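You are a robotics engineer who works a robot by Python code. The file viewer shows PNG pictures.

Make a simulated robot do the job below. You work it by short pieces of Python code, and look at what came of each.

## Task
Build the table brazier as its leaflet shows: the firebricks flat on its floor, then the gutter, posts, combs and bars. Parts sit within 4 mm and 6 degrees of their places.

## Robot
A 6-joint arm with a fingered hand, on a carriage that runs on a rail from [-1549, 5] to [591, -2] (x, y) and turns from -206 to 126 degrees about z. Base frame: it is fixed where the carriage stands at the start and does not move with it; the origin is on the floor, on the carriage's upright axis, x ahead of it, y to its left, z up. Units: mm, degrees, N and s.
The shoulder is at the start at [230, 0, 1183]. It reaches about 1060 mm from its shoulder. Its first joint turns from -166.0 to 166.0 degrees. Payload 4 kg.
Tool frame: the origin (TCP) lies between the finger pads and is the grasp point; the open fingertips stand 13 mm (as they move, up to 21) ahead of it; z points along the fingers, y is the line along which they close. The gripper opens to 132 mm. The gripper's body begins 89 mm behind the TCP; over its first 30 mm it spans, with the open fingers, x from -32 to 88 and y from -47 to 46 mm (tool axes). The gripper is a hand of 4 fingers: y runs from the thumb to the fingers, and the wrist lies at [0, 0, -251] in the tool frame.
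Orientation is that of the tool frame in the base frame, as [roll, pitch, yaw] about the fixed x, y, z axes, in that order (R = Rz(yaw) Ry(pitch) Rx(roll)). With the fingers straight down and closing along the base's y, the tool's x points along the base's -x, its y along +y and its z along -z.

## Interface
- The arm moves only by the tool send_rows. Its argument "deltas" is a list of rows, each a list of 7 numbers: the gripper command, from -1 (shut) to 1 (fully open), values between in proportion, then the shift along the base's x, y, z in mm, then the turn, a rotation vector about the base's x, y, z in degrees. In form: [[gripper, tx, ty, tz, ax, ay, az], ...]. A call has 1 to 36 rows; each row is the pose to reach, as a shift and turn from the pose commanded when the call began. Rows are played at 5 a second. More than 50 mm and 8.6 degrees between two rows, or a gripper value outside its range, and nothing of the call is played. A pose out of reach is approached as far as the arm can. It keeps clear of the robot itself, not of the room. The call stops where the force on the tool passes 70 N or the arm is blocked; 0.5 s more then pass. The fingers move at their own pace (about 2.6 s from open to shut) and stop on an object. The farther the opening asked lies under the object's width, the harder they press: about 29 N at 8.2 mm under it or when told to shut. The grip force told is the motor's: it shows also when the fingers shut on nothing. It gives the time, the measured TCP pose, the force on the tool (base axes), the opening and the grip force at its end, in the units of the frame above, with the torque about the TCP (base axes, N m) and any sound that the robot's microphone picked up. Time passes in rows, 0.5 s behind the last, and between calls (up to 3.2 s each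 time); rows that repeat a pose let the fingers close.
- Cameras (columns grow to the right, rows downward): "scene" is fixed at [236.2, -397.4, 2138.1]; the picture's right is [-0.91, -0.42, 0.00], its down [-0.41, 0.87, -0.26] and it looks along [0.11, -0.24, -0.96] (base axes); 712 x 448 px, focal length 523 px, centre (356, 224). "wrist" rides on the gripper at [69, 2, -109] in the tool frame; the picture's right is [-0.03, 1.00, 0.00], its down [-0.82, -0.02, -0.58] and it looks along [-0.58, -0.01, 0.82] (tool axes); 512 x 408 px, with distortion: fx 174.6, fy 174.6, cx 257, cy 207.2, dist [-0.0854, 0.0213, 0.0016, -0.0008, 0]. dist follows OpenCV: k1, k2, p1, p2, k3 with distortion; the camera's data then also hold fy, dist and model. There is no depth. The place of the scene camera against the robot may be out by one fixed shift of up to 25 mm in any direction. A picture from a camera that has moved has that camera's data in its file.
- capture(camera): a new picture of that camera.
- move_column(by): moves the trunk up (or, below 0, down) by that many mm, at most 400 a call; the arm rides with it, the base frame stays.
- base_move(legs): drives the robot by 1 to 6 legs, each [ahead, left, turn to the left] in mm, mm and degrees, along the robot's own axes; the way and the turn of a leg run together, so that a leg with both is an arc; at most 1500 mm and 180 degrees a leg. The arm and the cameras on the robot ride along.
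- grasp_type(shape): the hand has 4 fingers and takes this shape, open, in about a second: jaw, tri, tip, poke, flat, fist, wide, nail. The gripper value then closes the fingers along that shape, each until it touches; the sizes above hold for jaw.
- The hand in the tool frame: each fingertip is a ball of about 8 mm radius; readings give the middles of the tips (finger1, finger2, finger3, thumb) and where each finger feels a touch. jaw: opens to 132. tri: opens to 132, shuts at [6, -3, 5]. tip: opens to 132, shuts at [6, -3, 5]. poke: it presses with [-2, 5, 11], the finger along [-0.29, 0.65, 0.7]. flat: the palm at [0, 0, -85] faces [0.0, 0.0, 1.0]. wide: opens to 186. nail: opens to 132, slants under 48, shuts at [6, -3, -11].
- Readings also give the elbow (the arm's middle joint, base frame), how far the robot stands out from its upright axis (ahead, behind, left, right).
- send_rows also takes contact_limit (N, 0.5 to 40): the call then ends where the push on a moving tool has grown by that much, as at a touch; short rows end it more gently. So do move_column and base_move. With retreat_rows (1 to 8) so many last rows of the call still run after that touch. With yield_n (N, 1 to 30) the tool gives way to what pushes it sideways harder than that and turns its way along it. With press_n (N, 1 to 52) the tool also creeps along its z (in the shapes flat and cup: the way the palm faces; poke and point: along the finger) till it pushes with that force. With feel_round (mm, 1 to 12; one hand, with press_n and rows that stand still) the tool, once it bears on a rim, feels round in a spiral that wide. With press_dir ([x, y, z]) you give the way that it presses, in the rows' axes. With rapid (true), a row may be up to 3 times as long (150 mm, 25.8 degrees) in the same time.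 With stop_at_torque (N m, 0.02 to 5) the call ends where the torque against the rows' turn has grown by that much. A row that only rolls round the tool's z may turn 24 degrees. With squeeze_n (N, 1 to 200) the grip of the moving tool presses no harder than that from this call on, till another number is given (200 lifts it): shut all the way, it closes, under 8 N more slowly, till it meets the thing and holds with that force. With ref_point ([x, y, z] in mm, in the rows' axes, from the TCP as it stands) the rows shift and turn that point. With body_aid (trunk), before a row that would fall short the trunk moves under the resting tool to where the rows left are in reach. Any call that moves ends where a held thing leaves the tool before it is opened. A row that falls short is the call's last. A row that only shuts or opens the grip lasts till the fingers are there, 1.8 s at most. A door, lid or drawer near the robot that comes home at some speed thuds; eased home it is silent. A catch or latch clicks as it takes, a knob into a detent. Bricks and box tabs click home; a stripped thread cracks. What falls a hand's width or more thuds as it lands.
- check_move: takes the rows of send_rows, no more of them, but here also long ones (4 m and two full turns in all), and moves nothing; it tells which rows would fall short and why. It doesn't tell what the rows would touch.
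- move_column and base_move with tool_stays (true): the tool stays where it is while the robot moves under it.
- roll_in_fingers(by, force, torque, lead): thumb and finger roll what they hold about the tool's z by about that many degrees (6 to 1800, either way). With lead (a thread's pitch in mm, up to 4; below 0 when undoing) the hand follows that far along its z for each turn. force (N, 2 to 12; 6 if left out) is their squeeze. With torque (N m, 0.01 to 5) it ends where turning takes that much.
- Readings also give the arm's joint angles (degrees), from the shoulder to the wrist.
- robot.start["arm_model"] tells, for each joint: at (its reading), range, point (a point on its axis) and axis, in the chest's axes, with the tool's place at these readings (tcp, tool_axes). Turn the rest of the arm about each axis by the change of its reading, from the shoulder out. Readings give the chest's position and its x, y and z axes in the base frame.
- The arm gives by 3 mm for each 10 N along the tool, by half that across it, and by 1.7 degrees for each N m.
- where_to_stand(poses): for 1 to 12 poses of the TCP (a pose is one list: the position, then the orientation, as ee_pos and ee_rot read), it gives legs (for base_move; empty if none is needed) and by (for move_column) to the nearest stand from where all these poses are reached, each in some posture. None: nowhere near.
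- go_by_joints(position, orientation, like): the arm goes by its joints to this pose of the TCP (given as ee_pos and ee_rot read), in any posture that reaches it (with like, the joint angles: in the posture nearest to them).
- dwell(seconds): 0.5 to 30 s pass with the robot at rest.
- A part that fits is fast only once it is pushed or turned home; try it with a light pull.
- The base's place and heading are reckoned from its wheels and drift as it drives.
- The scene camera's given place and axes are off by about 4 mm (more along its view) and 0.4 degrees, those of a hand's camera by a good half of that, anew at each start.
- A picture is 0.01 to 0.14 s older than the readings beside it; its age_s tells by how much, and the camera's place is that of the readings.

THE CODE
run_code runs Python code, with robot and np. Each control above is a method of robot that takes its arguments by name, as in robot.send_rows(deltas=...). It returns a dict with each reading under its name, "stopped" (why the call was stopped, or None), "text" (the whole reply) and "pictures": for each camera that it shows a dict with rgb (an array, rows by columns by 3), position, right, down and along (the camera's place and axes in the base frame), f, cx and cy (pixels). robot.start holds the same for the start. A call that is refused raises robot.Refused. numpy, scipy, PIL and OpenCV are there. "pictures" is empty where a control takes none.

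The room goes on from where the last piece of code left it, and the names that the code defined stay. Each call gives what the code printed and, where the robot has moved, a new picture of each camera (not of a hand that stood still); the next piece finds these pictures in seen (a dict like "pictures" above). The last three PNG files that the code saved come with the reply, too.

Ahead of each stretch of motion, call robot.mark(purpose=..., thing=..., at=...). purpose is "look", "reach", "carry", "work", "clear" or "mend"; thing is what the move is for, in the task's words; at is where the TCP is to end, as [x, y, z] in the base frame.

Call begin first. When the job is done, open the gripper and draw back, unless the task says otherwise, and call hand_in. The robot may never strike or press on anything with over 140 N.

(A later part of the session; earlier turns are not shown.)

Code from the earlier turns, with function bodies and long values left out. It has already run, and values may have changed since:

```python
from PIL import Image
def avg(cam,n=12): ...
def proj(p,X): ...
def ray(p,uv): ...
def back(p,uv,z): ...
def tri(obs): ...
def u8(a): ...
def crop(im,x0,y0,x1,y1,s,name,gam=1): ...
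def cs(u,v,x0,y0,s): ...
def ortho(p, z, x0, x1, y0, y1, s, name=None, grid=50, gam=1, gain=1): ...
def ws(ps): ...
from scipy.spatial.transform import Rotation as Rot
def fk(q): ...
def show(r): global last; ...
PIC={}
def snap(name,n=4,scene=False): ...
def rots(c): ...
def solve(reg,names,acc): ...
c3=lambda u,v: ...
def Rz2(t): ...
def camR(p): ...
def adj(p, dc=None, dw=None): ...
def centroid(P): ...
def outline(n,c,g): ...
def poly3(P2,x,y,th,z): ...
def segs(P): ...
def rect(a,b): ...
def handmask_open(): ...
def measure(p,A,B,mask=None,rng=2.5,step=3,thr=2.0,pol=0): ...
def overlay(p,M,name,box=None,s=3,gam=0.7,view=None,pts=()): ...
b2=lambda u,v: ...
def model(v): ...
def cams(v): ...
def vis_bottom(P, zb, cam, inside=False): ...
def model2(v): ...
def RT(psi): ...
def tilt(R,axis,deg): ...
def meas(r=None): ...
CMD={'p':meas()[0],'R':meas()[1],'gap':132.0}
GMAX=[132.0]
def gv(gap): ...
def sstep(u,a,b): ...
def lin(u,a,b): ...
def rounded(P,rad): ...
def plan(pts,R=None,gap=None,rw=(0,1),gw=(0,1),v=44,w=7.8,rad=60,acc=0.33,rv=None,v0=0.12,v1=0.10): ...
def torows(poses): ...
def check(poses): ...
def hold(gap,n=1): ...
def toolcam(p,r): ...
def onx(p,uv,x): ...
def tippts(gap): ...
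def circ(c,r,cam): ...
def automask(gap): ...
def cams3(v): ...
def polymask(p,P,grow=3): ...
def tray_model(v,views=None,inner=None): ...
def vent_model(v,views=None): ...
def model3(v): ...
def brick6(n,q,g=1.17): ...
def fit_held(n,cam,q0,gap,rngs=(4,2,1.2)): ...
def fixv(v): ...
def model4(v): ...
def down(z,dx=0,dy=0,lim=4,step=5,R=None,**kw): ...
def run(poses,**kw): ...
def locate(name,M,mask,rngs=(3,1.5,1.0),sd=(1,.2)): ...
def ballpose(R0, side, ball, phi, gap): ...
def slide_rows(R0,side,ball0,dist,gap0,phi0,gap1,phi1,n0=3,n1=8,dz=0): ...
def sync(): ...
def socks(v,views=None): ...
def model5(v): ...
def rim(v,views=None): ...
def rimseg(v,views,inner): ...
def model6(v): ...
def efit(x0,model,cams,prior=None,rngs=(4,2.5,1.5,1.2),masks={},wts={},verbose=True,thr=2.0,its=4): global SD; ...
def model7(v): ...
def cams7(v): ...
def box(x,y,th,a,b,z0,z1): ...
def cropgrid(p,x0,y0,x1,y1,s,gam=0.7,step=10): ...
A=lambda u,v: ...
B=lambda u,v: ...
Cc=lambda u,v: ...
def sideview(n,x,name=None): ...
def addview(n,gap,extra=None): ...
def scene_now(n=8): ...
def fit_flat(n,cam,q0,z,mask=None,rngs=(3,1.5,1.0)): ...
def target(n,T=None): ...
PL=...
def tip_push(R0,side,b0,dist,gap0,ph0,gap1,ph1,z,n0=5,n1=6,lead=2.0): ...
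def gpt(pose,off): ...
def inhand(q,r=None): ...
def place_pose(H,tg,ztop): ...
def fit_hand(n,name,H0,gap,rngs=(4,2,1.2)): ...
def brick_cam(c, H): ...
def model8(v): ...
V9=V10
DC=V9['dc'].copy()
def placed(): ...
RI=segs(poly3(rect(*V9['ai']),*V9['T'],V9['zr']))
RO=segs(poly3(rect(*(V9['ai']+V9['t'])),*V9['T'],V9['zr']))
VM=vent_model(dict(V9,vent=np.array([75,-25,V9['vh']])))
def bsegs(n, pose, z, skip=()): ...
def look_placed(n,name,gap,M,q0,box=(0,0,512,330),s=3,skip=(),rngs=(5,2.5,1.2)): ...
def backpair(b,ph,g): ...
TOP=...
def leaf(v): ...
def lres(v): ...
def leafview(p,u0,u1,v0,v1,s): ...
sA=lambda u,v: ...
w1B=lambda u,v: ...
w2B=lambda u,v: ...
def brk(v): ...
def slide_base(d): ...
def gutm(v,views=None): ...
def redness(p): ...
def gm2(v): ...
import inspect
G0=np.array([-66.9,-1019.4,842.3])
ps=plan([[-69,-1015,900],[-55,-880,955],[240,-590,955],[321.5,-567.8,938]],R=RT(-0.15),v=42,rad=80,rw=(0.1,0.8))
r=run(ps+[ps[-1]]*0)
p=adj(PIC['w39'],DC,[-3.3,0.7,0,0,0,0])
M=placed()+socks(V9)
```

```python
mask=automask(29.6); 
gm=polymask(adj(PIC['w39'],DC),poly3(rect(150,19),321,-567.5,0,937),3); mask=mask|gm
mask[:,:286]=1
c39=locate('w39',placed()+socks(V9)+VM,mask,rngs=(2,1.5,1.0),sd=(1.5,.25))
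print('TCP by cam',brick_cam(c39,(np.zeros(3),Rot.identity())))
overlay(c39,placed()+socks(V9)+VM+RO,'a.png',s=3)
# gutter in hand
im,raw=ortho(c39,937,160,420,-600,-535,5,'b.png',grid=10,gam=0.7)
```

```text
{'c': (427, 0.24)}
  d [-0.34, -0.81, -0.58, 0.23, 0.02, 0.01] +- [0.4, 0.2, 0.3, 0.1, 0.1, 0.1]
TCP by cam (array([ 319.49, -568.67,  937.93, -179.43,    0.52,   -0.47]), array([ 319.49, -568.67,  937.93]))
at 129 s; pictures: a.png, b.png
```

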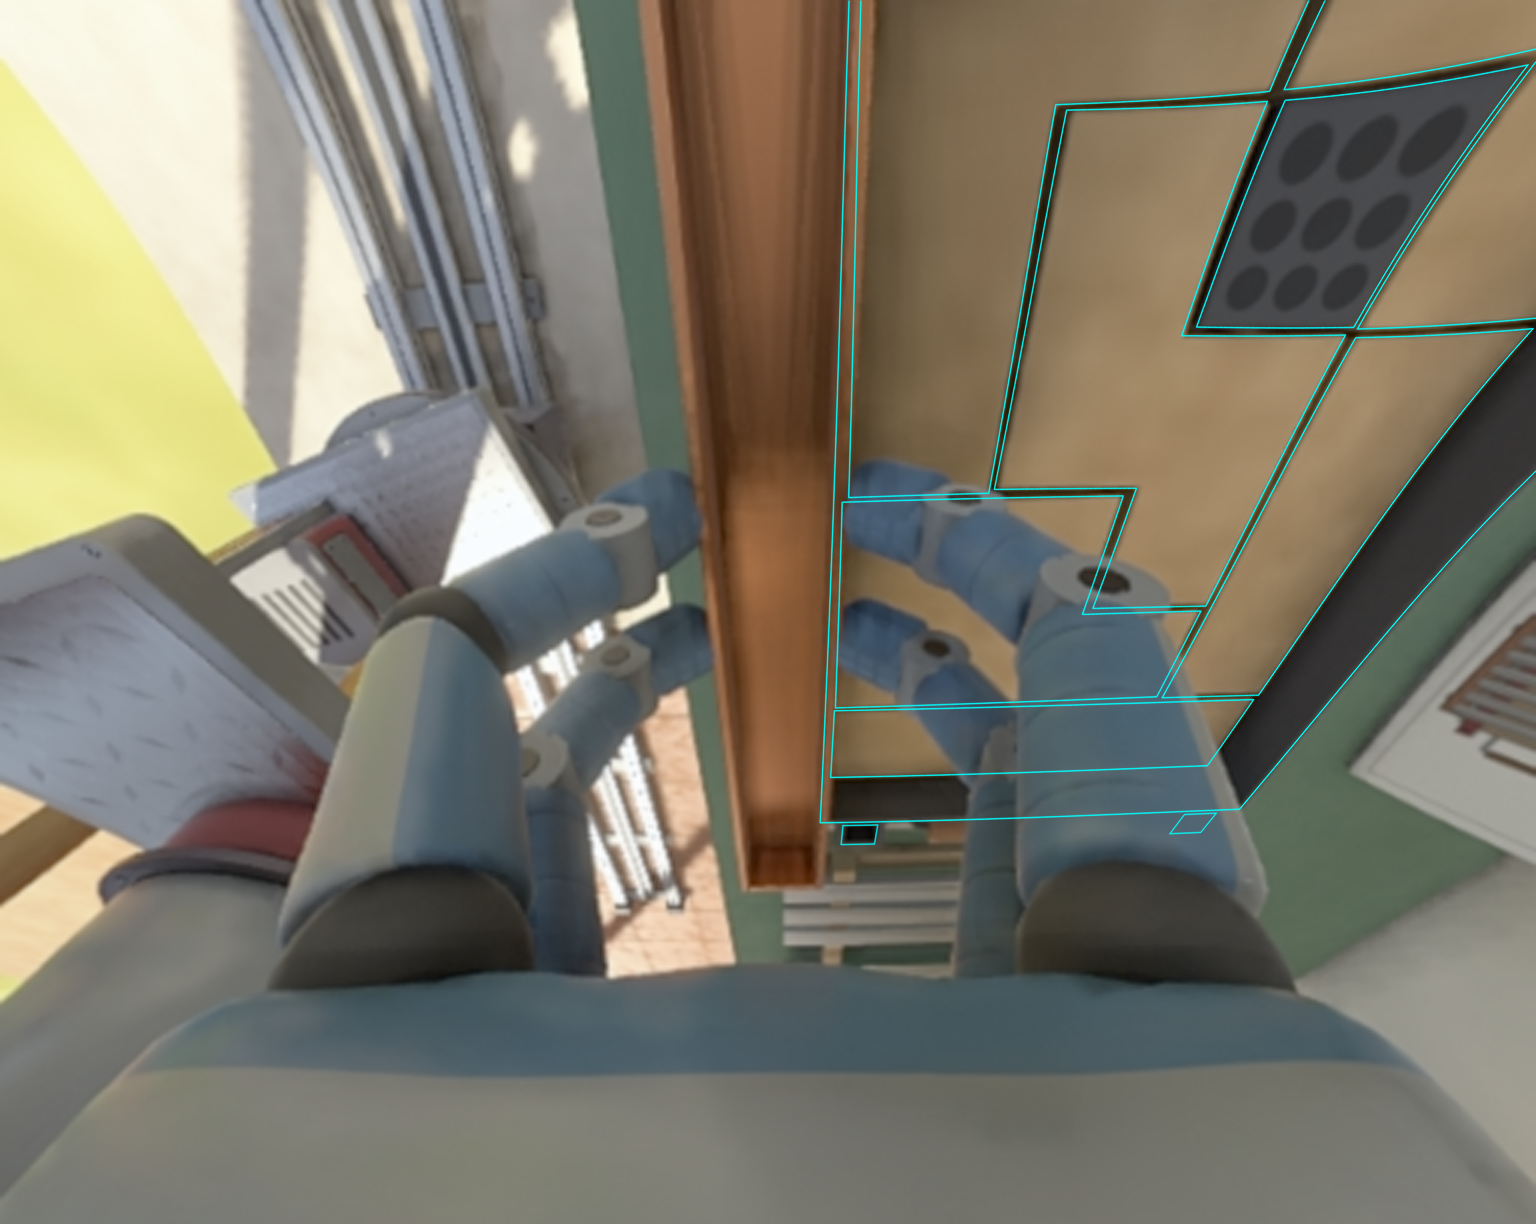

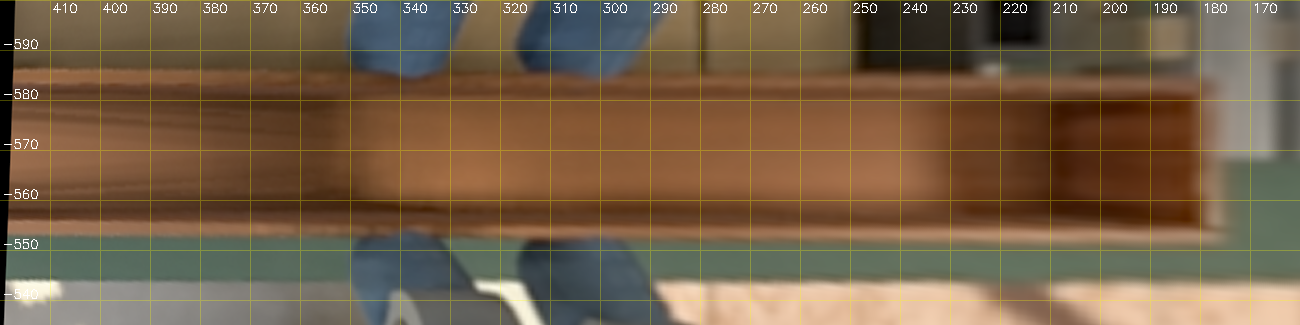

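```python
s=scene_now(16)
# check scene camera against brazier sockets
ims=[]
im,raw=ortho(s,937,130,510,-620,-520,3.6,None,grid=10,gam=0.7); ims.append(im)
im2,raw2=ortho(s,897.3,130,510,-640,-540,3.6,None,grid=10,gam=0.6); ims.append(im2)
Image.fromarray(np.vstack(ims)).save('a.png')
xs=np.arange(510,130,-1/3.6); ys=np.arange(-620,-520,1/3.6)
band=raw[(ys>-580)&(ys<-558)].mean(0)
red=band[:,0]-band[:,1]
for x0,x1 in((470,450),(190,168)):
    for x in np.arange(x0,x1,-1.5): 
        i=np.argmin(abs(xs-x)); print(round(x,1),np.round(band[i]).tolist(),round(red[i]))
    print()
```

```text
470.0 [51.0, 62.0, 51.0] -11
468.5 [50.0, 61.0, 50.0] -11
467.0 [49.0, 60.0, 49.0] -11
465.5 [50.0, 60.0, 49.0] -10
464.0 [54.0, 61.0, 50.0] -8
462.5 [57.0, 59.0, 47.0] -2
461.0 [63.0, 57.0, 43.0] 6
459.5 [81.0, 62.0, 46.0] 19
458.0 [92.0, 64.0, 47.0] 28
456.5 [86.0, 52.0, 35.0] 33
455.0 [77.0, 43.0, 26.0] 35
453.5 [71.0, 36.0, 19.0] 35
452.0 [67.0, 32.0, 13.0] 36
450.5 [71.0, 33.0, 12.0] 38

190.0 [114.0, 63.0, 33.0] 51
188.5 [108.0, 57.0, 27.0] 51
187.0 [104.0, 53.0, 23.0] 52
185.5 [106.0, 54.0, 23.0] 53
184.0 [109.0, 54.0, 22.0] 55
182.5 [120.0, 65.0, 31.0] 55
181.0 [140.0, 89.0, 56.0] 51
179.5 [125.0, 86.0, 56.0] 39
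178.0 [89.0, 65.0, 39.0] 24
176.5 [69.0, 60.0, 39.0] 9
175.0 [65.0, 64.0, 45.0] 0
173.5 [63.0, 66.0, 49.0] -4
172.0 [61.0, 67.0, 49.0] -6
170.5 [60.0, 67.0, 50.0] -6
169.0 [60.0, 66.0, 50.0] -7
at 129 s; pictures: a.png
```

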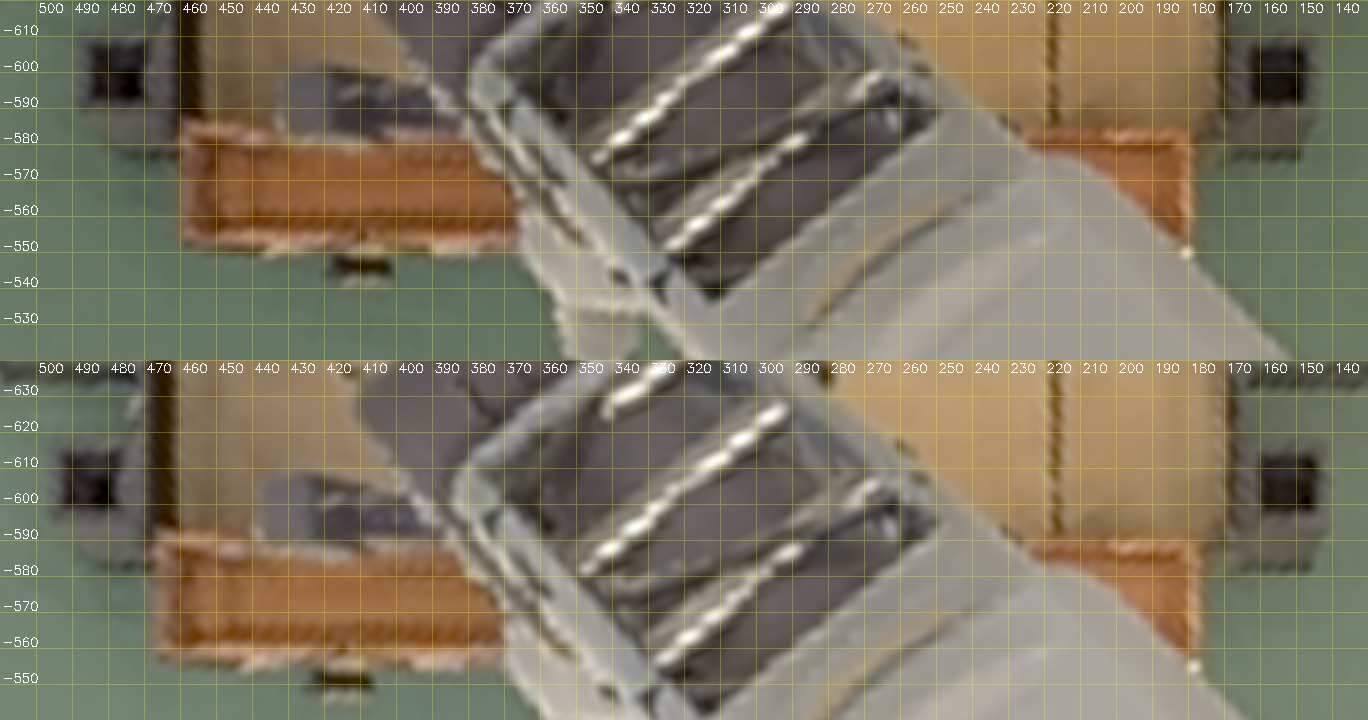

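```python
robot.mark(purpose='carry',thing='gutter',at=[320.9,-567.3,909])
r=down(908,dx=-0.6,dy=0.5,lim=2.5,step=5,R=RT(0.15))
print(r['stopped'])
snap('w40',4,True)
```

```text
time: 130.9 | ee_pos: [320.9, -568.2, 913.8] | ee_rot: [179.8, 0.3, 0.2] | wrist_force: [1.2, 0.3, -2.3] | wrist_torque: [0.02, 0.0, 0.01] | finger_gap: 30.1 | grip_force: 21.1 | touch: [[17.5, 15.8, 4.5], [-17.5, 17.0, 3.7], [-17.9, -16.5, 5.1], [18.7, -17.3, 4.3]] | joint angles: [-24.3, 17.2, 0.0, 134.3, -0.6, 28.5, 39.7] | joints allow a turn about the tool's z of: [130.0, -210.0] | robot x, y, heading: [5.7, -1.2, -75.0] | stopped in row 6: the force on the tool changed by as much as was asked; the commanded pose now lies on the row's line, as far along as the tool got
   cmd [ 320.9 -567.3  914.1] gap 24.0
stopped in row 6: the force on the tool changed by as much as was asked; the commanded pose now lies on the row's line, as far along as the tool got
at 131 s; pictures: scene, wrist
```

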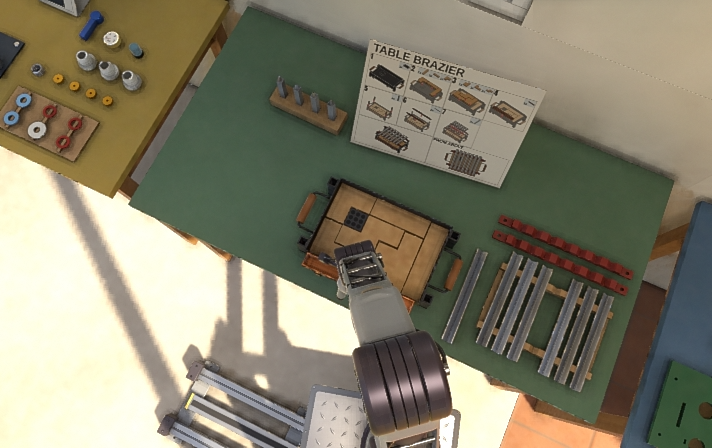

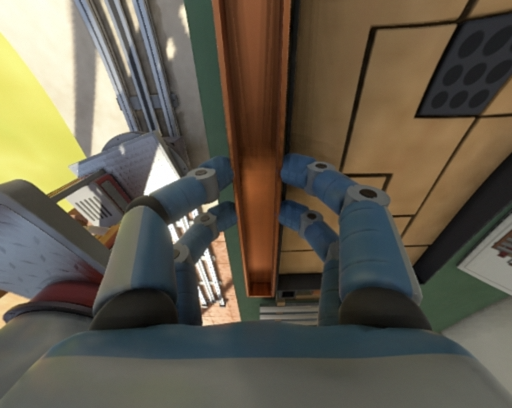

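```python
mask=automask(29.6); mask[:,:300]=1
c40=locate('w40',placed()+socks(V9)+VM,mask,rngs=(2,1.5,1.0),sd=(1.5,.25))
print('TCP by cam',brick_cam(c40,(np.zeros(3),Rot.identity()))[0])
a=overlay(c40,[], None,box=(190,0,330,320),s=4,gam=0.6); b=overlay(c39,[],None,box=(190,0,330,320),s=4,gam=0.6); c=overlay(c40,RO+RI,None,box=(190,0,330,320),s=4,gam=0.6)
Image.fromarray(np.hstack([b,a,c])).save('a.png')
s=scene_now(12)
im,raw=ortho(s,913,130,510,-620,-520,3.6,None,grid=10,gam=0.7)
im2,raw=ortho(c40,913,130,510,-620,-520,3.6,None,grid=10,gam=0.7)
Image.fromarray(np.vstack([im,im2])).save('b.png')
F=[robot.capture(camera='wrist').get('wrist_force') for i in range(3)]; print(F)
```

```text
{'c': (350, 0.18)}
  d [0.48, -0.66, -1.5, 0.27, 0.1, 0.0] +- [0.4, 0.2, 0.3, 0.1, 0.1, 0.1]
TCP by cam [ 319.84 -568.41  913.43 -179.85    0.39    0.02]
[None, None, None]
at 131 s; pictures: a.png, b.png
```

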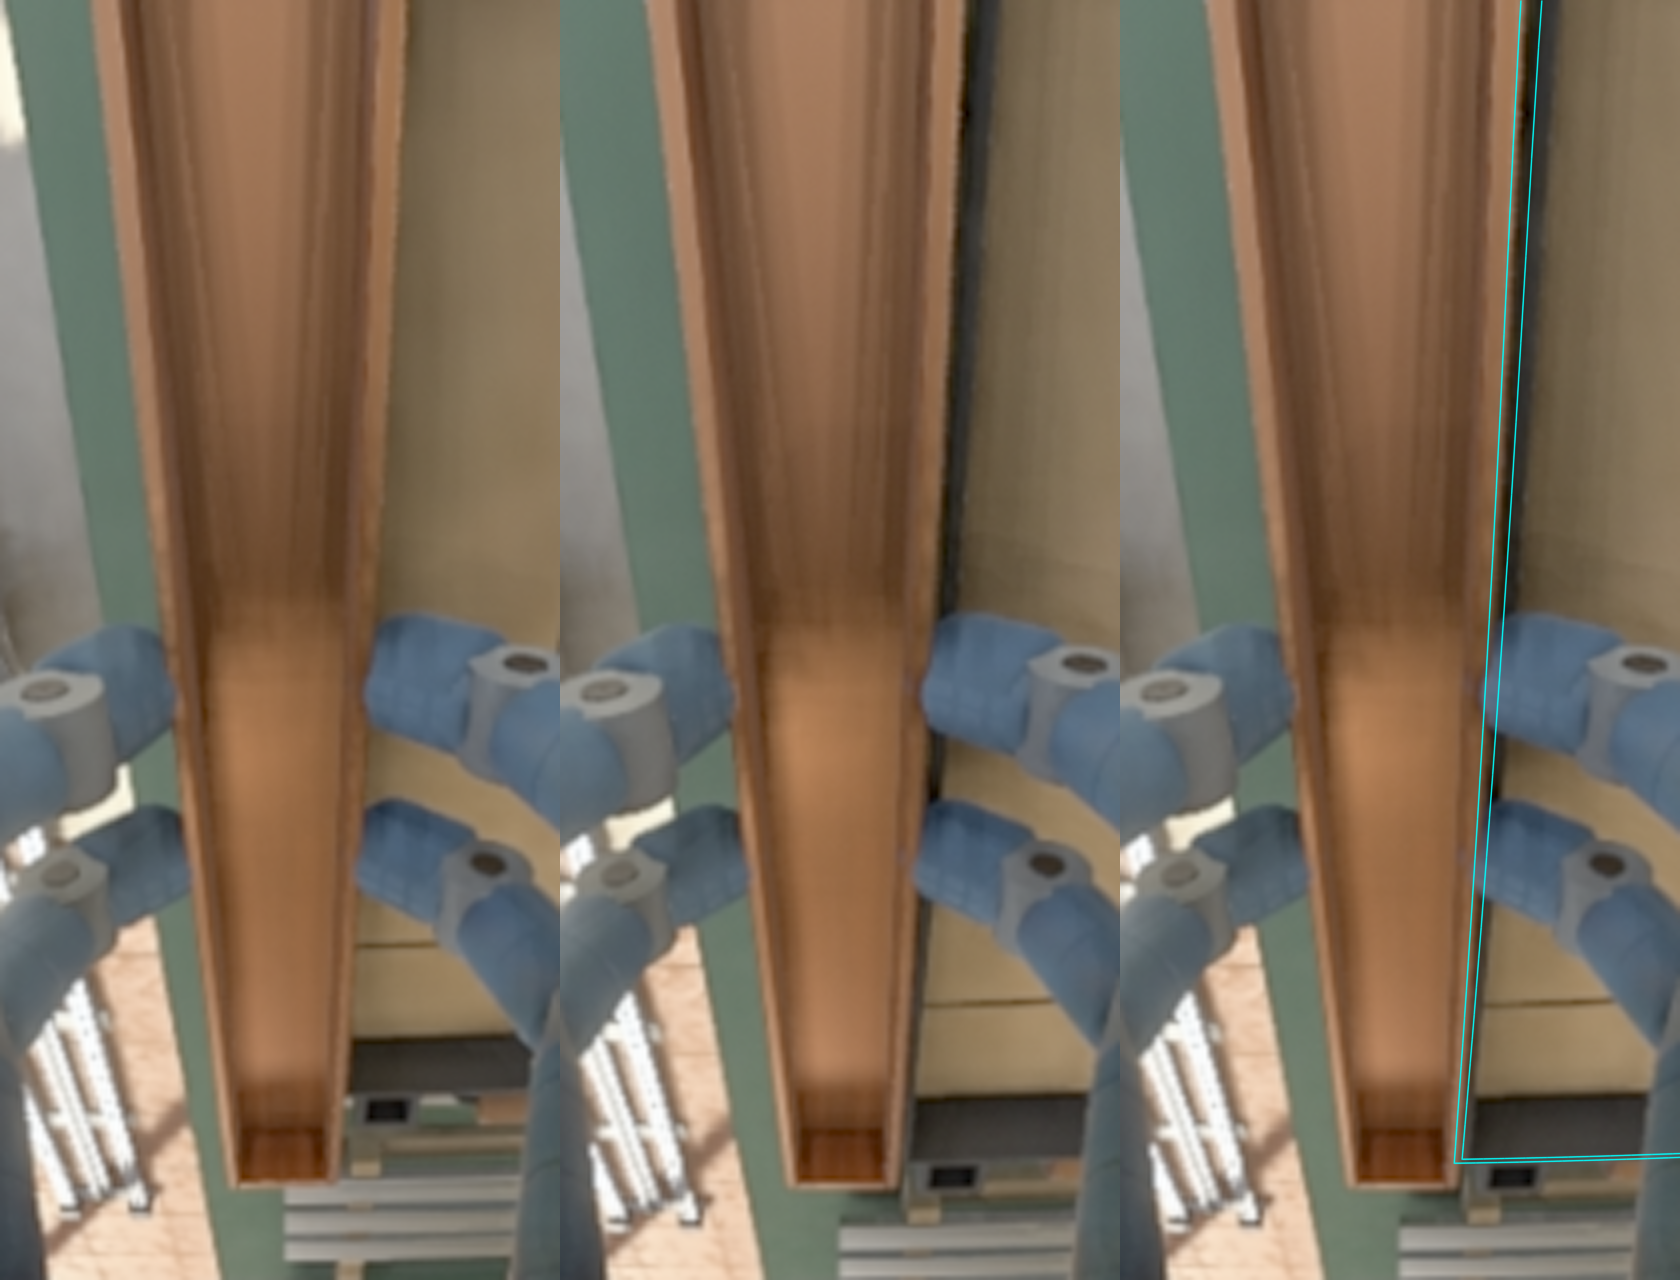

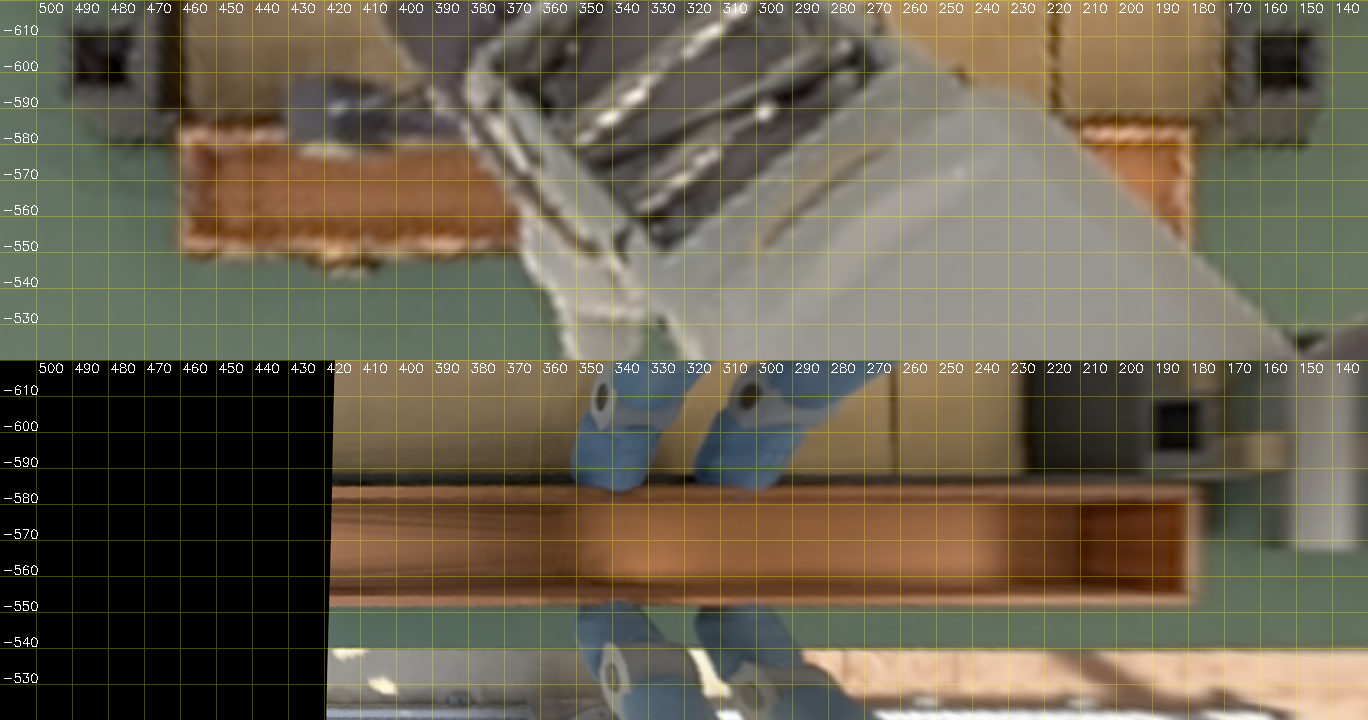

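```python
p=CMD['p']+[0,-1.1,-0.6]
r=run([(p,CMD['R'],24.)])
robot.mark(purpose='clear',thing='gutter',at=p.tolist())
r=run(hold(46,2))
print([l for l in r['text'].split('\n') if 'sound' in l or 'heard' in l])
snap('w41',4,True)
```

```text
time: 132.2 | ee_pos: [320.8, -569.5, 913.4] | ee_rot: [180.0, 0.2, 0.3] | wrist_force: [0.4, -2.1, 3.2] | wrist_torque: [-0.12, -0.04, -0.01] | finger_gap: 30.2 | grip_force: 21.8 | touch: [[19.5, 17.0, 6.6], [-17.8, 16.2, 5.5], [-18.2, -16.9, 5.4], [18.1, -16.5, 3.7]] | joint angles: [-24.2, 17.4, 0.0, 134.1, -0.4, 28.6, 39.3] | joints allow a turn about the tool's z of: [130.0, -210.0] | robot x, y, heading: [5.7, -1.2, -75.0]
   cmd [ 320.9 -568.4  913.5] off [-0.1 -1.1 -0.1] tips [[18.3, 20.4, 4.1], [-18.2, 20.9, 3.9], [-17.5, -22.3, 5.5], [17.4, -22.0, 4.3]]
time: 134.2 | ee_pos: [320.7, -569.4, 913.7] | ee_rot: [-179.9, 0.2, 0.3] | wrist_force: [-0.6, 0.3, 1.2] | mean force: [-0.12, 0.21, -0.06] | wrist_torque: [0.0, 0.01, 0.01] | finger_gap: 45.7 | grip_force: 0.0 | joint angles: [-24.2, 17.4, 0.0, 134.1, -0.3, 28.7, 39.2] | joints allow a turn about the tool's z of: [130.0, -210.0] | robot x, y, heading: [5.7, -1.2, -75.0]
   cmd [ 320.9 -568.4  913.5] off [-0.2 -1.   0.2] tips [[17.2, 30.4, 4.8], [-18.6, 31.5, 5.9], [-18.2, -29.9, 4.9], [18.4, -30.6, 4.5]]
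[]
at 134 s; pictures: scene, wrist
```

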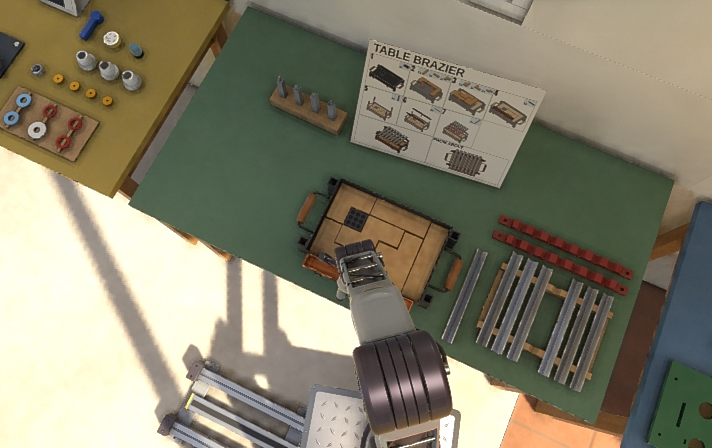

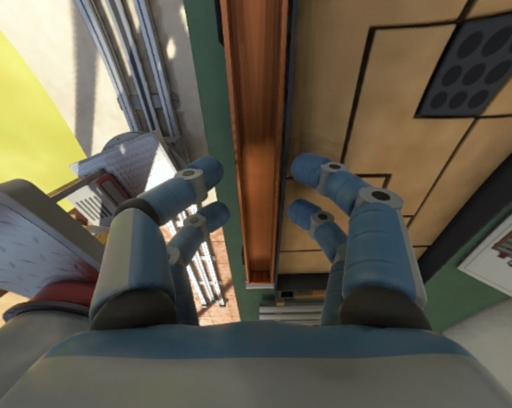

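```python
mask=automask(46); mask[:,:300]=1
c41=locate('w41',placed()+socks(V9)+VM,mask,rngs=(2,1.5,1.0),sd=(1.5,.25))
print('TCP by cam',brick_cam(c41,(np.zeros(3),Rot.identity()))[0])
s=scene_now(12)
im,raw=ortho(s,895,130,510,-620,-520,3.6,None,grid=10,gam=0.7)
im2,raw=ortho(c41,895,130,510,-620,-520,3.6,None,grid=10,gam=0.6)
Image.fromarray(np.vstack([im,im2])).save('b.png')
a=overlay(c41,[], None,box=(190,0,330,320),s=4,gam=0.55)
c=overlay(c41,RO+segs(poly3(rect(141,16.65),318.4,-568.5,-0.15,895)),None,box=(190,0,330,320),s=4,gam=0.55)
Image.fromarray(np.hstack([a,c])).save('a.png')
```

```text
{'c': (247, 0.21)}
  d [0.01, -0.87, -0.68, -0.18, 0.11, 0.22] +- [0.4, 0.3, 0.3, 0.1, 0.1, 0.1]
TCP by cam [ 319.53 -572.08  912.83  179.77    0.31    0.25]
at 134 s; pictures: b.png, a.png
```

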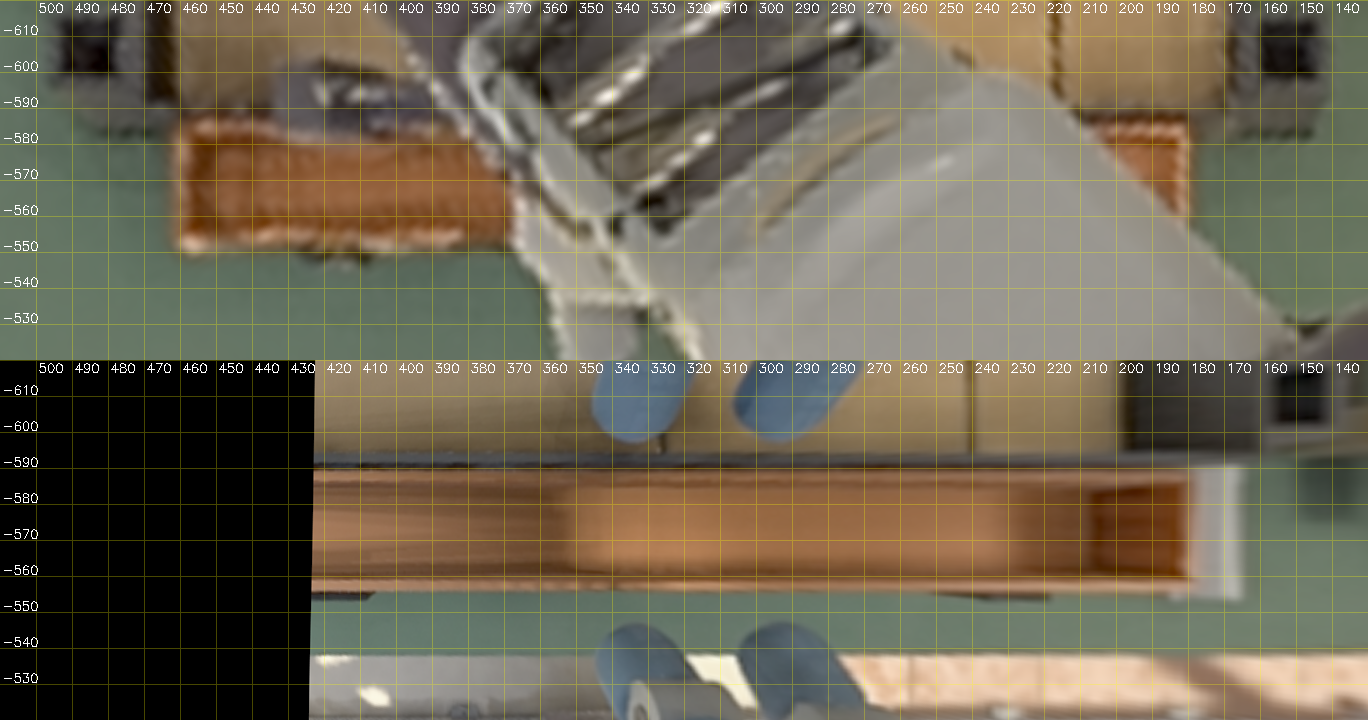

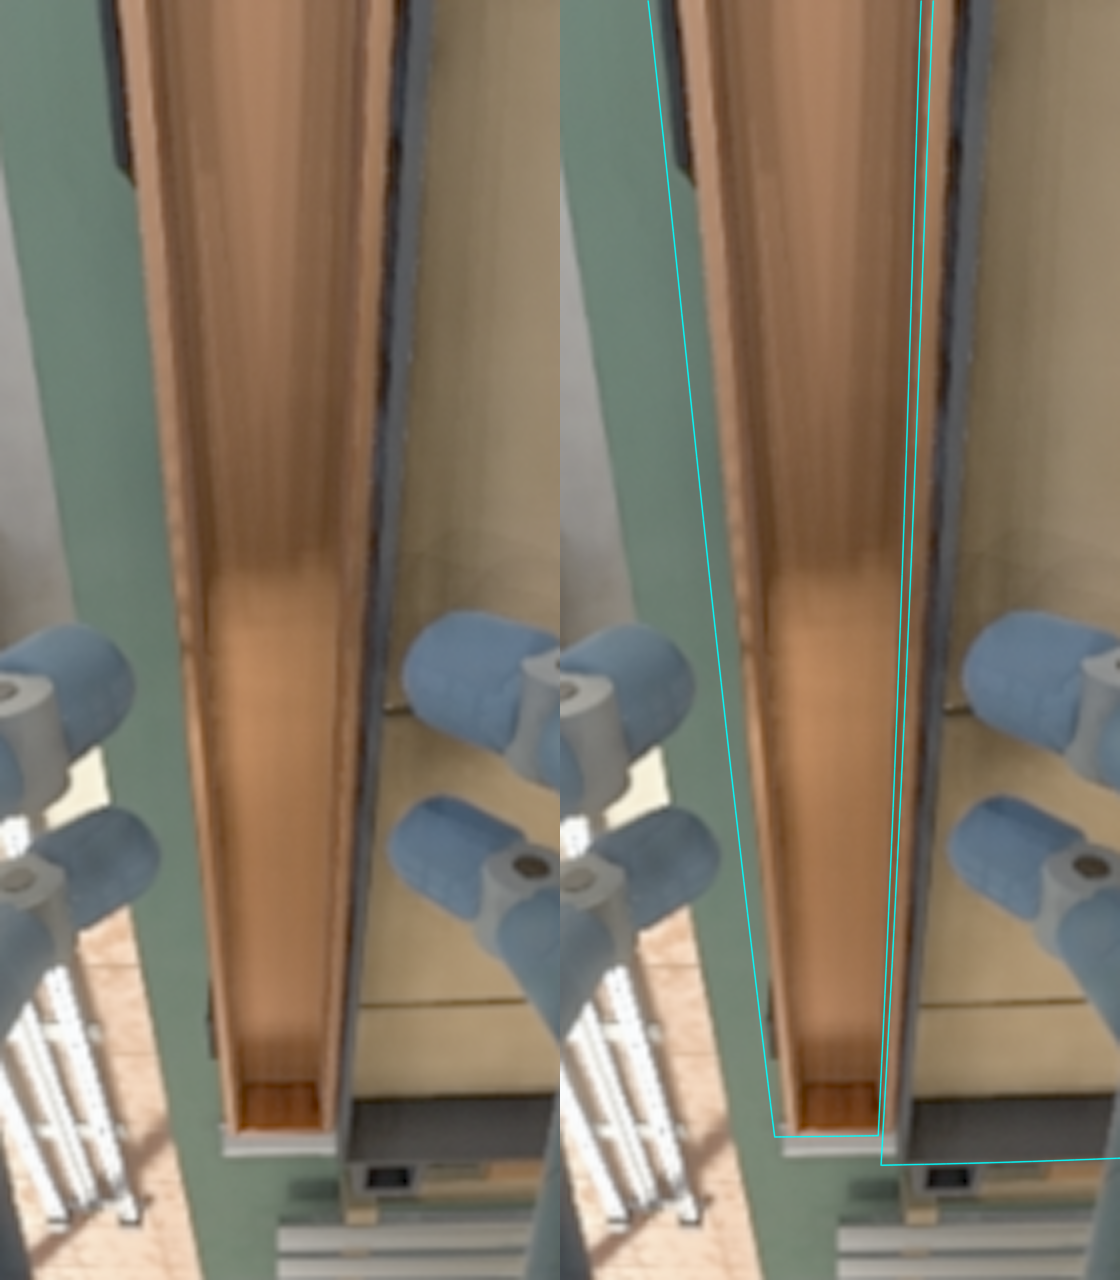

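```python
s=scene_now(24)
def prof(s,z,y0,y1,x0=510,x1=130,k=4):
    im,raw=ortho(s,z,x1,x0,y0,y1,k,None,grid=0); xs=np.arange(x0,x1,-1/k)
    return xs,raw.mean(0)
def cross(xs,f,a,b,lv=None):
    m=(xs>=min(a,b))&(xs<=max(a,b)); x,g=xs[m],f[m]; lv=(g[0]+g[-1])/2 if lv is None else lv
    i=np.where(np.diff(np.sign(g-lv)))[0]
    return [round(float(x[j]+(lv-g[j])/(g[j+1]-g[j])*(x[j+1]-x[j])),1) for j in i]
xs,b=prof(s,895,-580,-566); red=b[:,0]-b[:,1]
print(cross(xs,red,468,452),cross(xs,red,187,172))
xs,b=prof(s,897.3,-610,-601); g=b.mean(1)
print(np.round(g[(xs<500)&(xs>470)][::4]),np.round(g[(xs<168)&(xs>136)][::4]))
for a,c in((497,486),(484,473),(164,153),(151,140)): print(cross(xs,g,a,c))
c41=adj(PIC['w41'],DC,[0.2,0.9,-0.8,0.1,0.1,0])
xs,b=prof(c41,895,-578,-560); print(cross(xs,b[:,0]-b[:,2],181,170))
```

```text
[462.7] [179.0]
[67. 67. 65. 60. 56. 52. 44. 31. 17. 10.  9. 10. 11. 11. 11. 10.  8.  6.  5.  4.  5. 12. 25. 40. 51. 54. 53. 53. 53. 48.] [25. 33. 44. 50. 52. 53. 47. 34. 19. 10.  7.  8.  9. 10. 10. 10.  9.  9.  8.  9. 13. 20. 27. 33. 40. 47. 53. 58. 63. 67. 67. 66.]
[493.1]
[477.4]
[160.5]
[144.4]
[177.3]
at 134 s; pictures: none, as the robot has not moved
```

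```python
def reach(p,R,d=0):
    p=np.array(p,float)-[d,0,0]
    mid=(CMD['p']+p)/2; mid[1]=min(mid[1],-700); mid[2]=1000
    t=robot.check_move(deltas=torows([(mid,CMD['R'],46),(p,R,46)]))['text']
    return t.split('\n')[0][:200]
for d in (255,270,285,300):
    print('d',d)
    for n,p,R in [('post4',[719,-961,920],RT(-2)),('post4 up',[719,-961,965],RT(-2)),('comb2',[-121,-891,832],RT(0)),('comb2up',[-121,-891,880],RT(0)),('bar',[-257,-693,850],RT(-90)),('bar+',[-257,-693,850],RT(90)),('sock',[480,-606,950],RT(0)),('combF',[320,-606,950],RT(0))]:
        print('  ',n,reach(p,R,d))
```

```text
d 255
   post4 every row is in reach
   post4 up every row is in reach
   comb2 every row is in reach
   comb2up every row is in reach
   bar every row is in reach
   bar+ every row is in reach
   sock every row is in reach
   combF every row is in reach
d 270
   post4 every row is in reach
   post4 up every row is in reach
   comb2 every row is in reach
   comb2up every row is in reach
   bar every row is in reach
   bar+ every row is in reach
   sock every row is in reach
   combF every row is in reach
d 285
   post4 every row is in reach
   post4 up every row is in reach
   comb2 every row is in reach
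   comb2up every row is in reach
   bar every row is in reach
   bar+ every row is in reach
   sock every row is in reach
   combF every row is in reach
d 300
   post4 every row is in reach
   post4 up every row is in reach
   comb2 every row is in reach
   comb2up every row is in reach
   bar every row is in reach
   bar+ every row is in reach
   sock every row is in reach
   combF every row is in reach
at 134 s; pictures: scene, wrist
```

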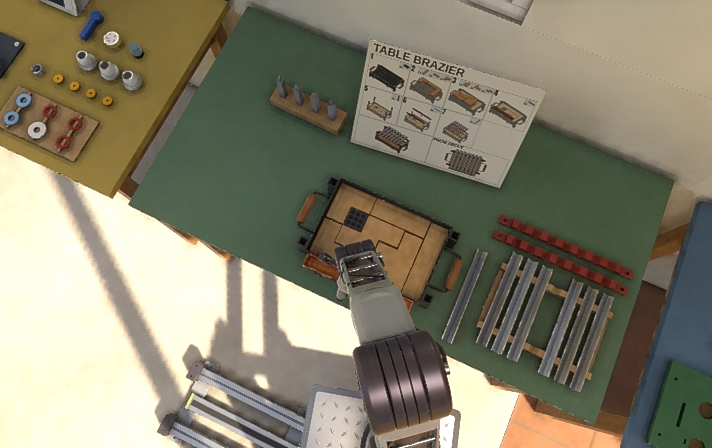

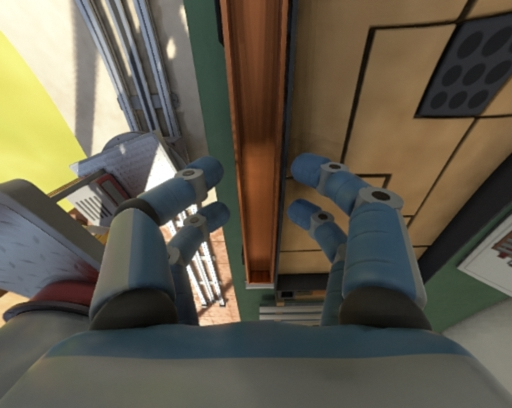

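```python
robot.mark(purpose='clear',thing='gutter',at=[290,-915,1000])
ps=plan([[318,-585,965],[290,-915,1000]],R=RT(-2),gap=132,gw=(0.1,1),v=42,rad=60)
check(ps); r=run(ps)
robot.mark(purpose='reach',thing='post',at=[568,-915,1000])
r=slide_base(278)
r=show(robot.grasp_type(shape='tip')); CMD['gap']=132.
print(r['fingertips'],GMAX)
snap('w42',4,True)
```

```text
12 rows: every row is in reach
fingertips at the last pose, as now bent (base frame): [[307.0, -947.0, 994.0], [271.0, -946.0, 993.0], [273.0, -885.0, 994.0], [309.0, -885.0, 994.0]]
time: 137.1 | ee_pos: [290.2, -915.0, 998.4] | ee_rot: [-179.9, 0.1, -1.7] | wrist_force: [0.5, 0.3, 0.5] | wrist_torque: [-0.01, -0.01, -0.01] | finger_gap: 95.1 | grip_force: 0.1 | joint angles: [-3.0, 42.5, 0.0, 71.9, -0.1, 65.9, 19.8] | joints allow a turn about the tool's z of: [150.0, -190.0] | robot x, y, heading: [5.7, -1.2, -75.0]
   cmd [ 290. -915. 1000.] off [ 0.2  0.  -1.6] tips [[18.4, 58.8, 6.6], [-18.0, 58.9, 5.1], [-17.9, -60.0, 4.6], [19.3, -58.7, 5.0]]
time: 139.1 | ee_pos: [564.8, -916.0, 999.0] | ee_rot: [-179.9, 0.2, -1.7] | wrist_force: [-0.5, 0.1, 0.3] | wrist_torque: [0.04, -0.01, -0.06] | finger_gap: 132.1 | grip_force: 0.0 | joint angles: [-3.0, 42.4, 0.0, 72.1, -0.1, 65.8, 19.8] | robot x, y, heading: [283.8, -1.7, -75.0]
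   sync [ 565.92 -916.57  999.35] was [ 568.1 -915.5 1000. ]
time: 140.0 | ee_pos: [566.3, -917.1, 999.2] | ee_rot: [-179.9, 0.1, -1.7] | wrist_force: [0.0, -0.6, 0.2] | wrist_torque: [0.04, 0.01, -0.02] | finger_gap: 132.1 | grip_force: 0.1 | joint angles: [-3.0, 42.4, 0.0, 72.1, -0.1, 65.8, 19.8] | robot x, y, heading: [283.3, -3.7, -75.0]
[[17.6, 73.7, 6.7], [-17.4, 73.9, 5.0], [-17.6, -74.2, 5.9], [18.2, -74.2, 4.3]] [132.0]
at 140 s; pictures: scene, wrist
```

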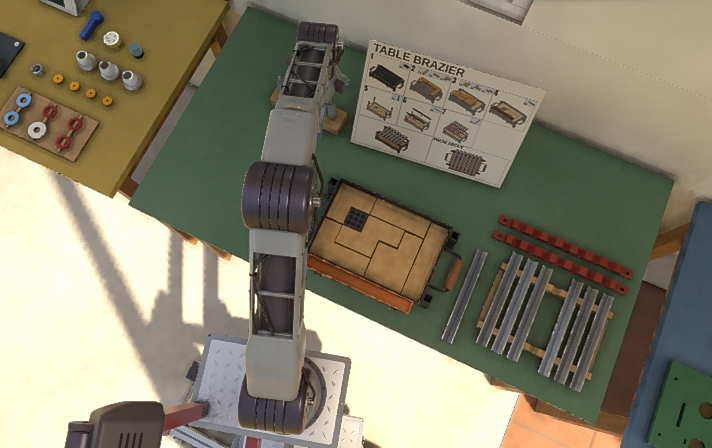

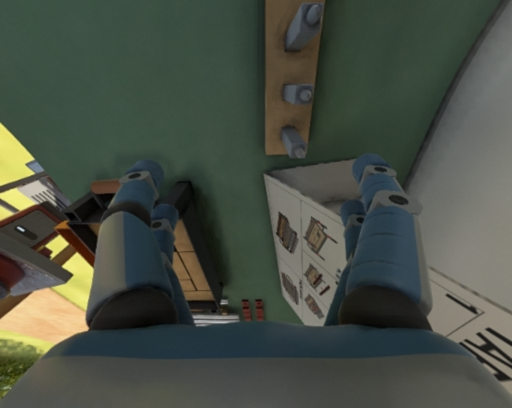

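```python
CMD['p']=sync()
c42=adj(PIC['w42'],DC)
print(c42['position'])
crop(PIC['w42']['rgb'],250,0,340,170,8,'a.png',0.7)
im1,_=ortho(c42,927,550,700,-985,-930,8,None,grid=10,gam=0.7)
im2,_=ortho(c42,849.5,550,700,-985,-930,8,None,grid=10,gam=0.7)
Image.fromarray(np.vstack([im1,im2])).save('b.png')
```

```text
sync [ 565.92 -916.57  999.35] was [ 565.92 -916.57  999.35]
[ 632.03 -920.4  1103.6 ]
at 140 s; pictures: scene, wrist, a.png, b.png
```

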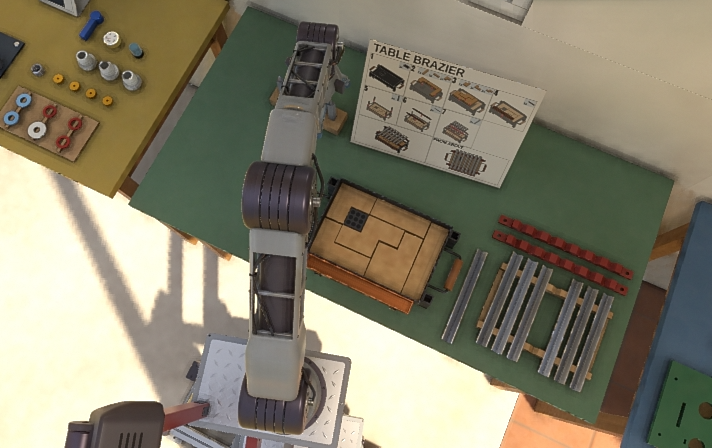

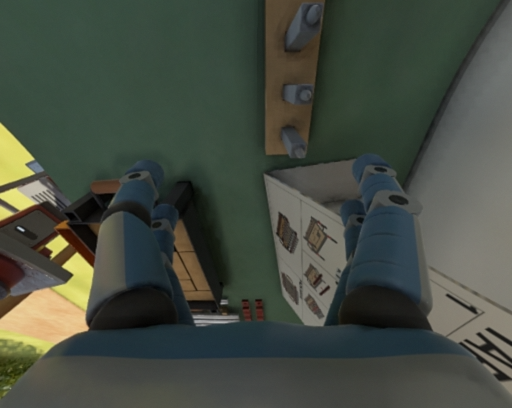

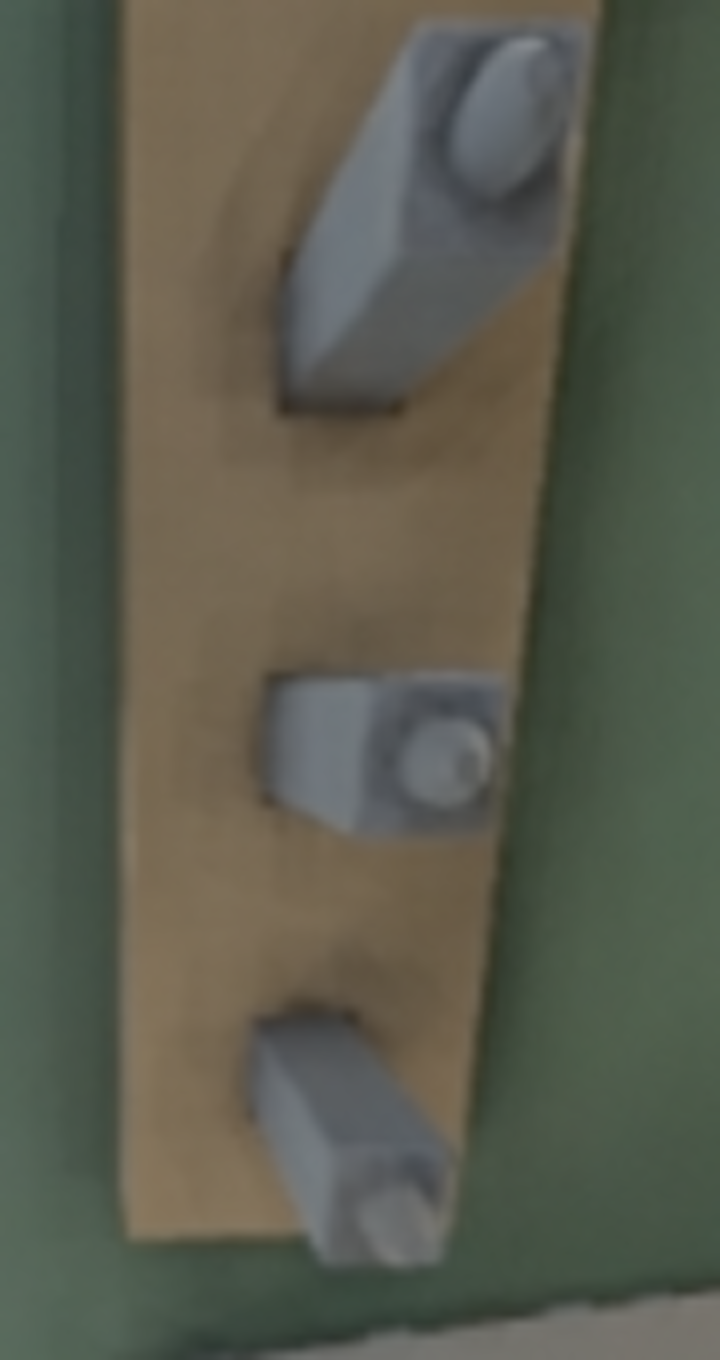

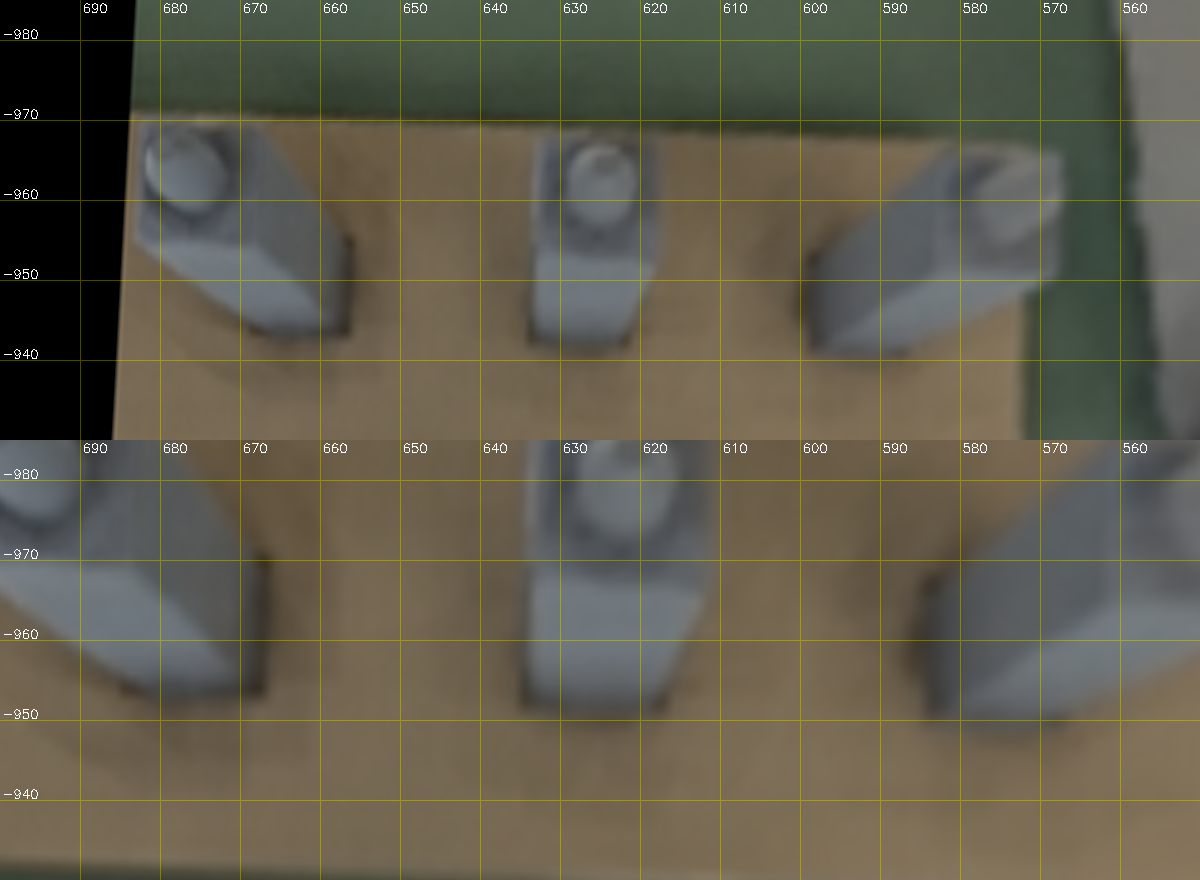

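```python
H=np.array([568.8,-961.3,963.])
robot.mark(purpose='reach',thing='post',at=[568.8,-961.3,922])
ps=plan([[568,-955,988],H],R=RT(-2.2),gap=36,gw=(0,0.35),v=9,rad=25)
print(len(ps)); r=run(ps,squeeze_n=200)
snap('w43',4,True)
print(robot.capture(camera='wrist').keys())
crop(PIC['w43']['rgb'],130,20,390,300,4,'a.png',0.7)
```

```text
10
time: 142.5 | ee_pos: [568.9, -962.2, 961.5] | ee_rot: [-179.9, 0.1, -1.7] | wrist_force: [0.1, 0.6, -1.2] | wrist_torque: [-0.03, -0.01, 0.0] | finger_gap: 35.6 | grip_force: 0.0 | joint angles: [-2.0, 51.1, 0.0, 61.0, -0.1, 68.0, 18.9] | joints allow a turn about the tool's z of: [150.0, -190.0] | robot x, y, heading: [283.3, -3.7, -75.0]
   cmd [ 568.8 -961.3  963. ] off [ 0.1 -0.9 -1.5] tips [[17.9, 24.2, 4.8], [-18.0, 24.9, 4.5], [-18.6, -24.6, 5.3], [17.6, -26.3, 5.3]]
dict_keys(['stopped', 'text', 'taken', 'pictures'])
at 142 s; pictures: scene, wrist, a.png
```

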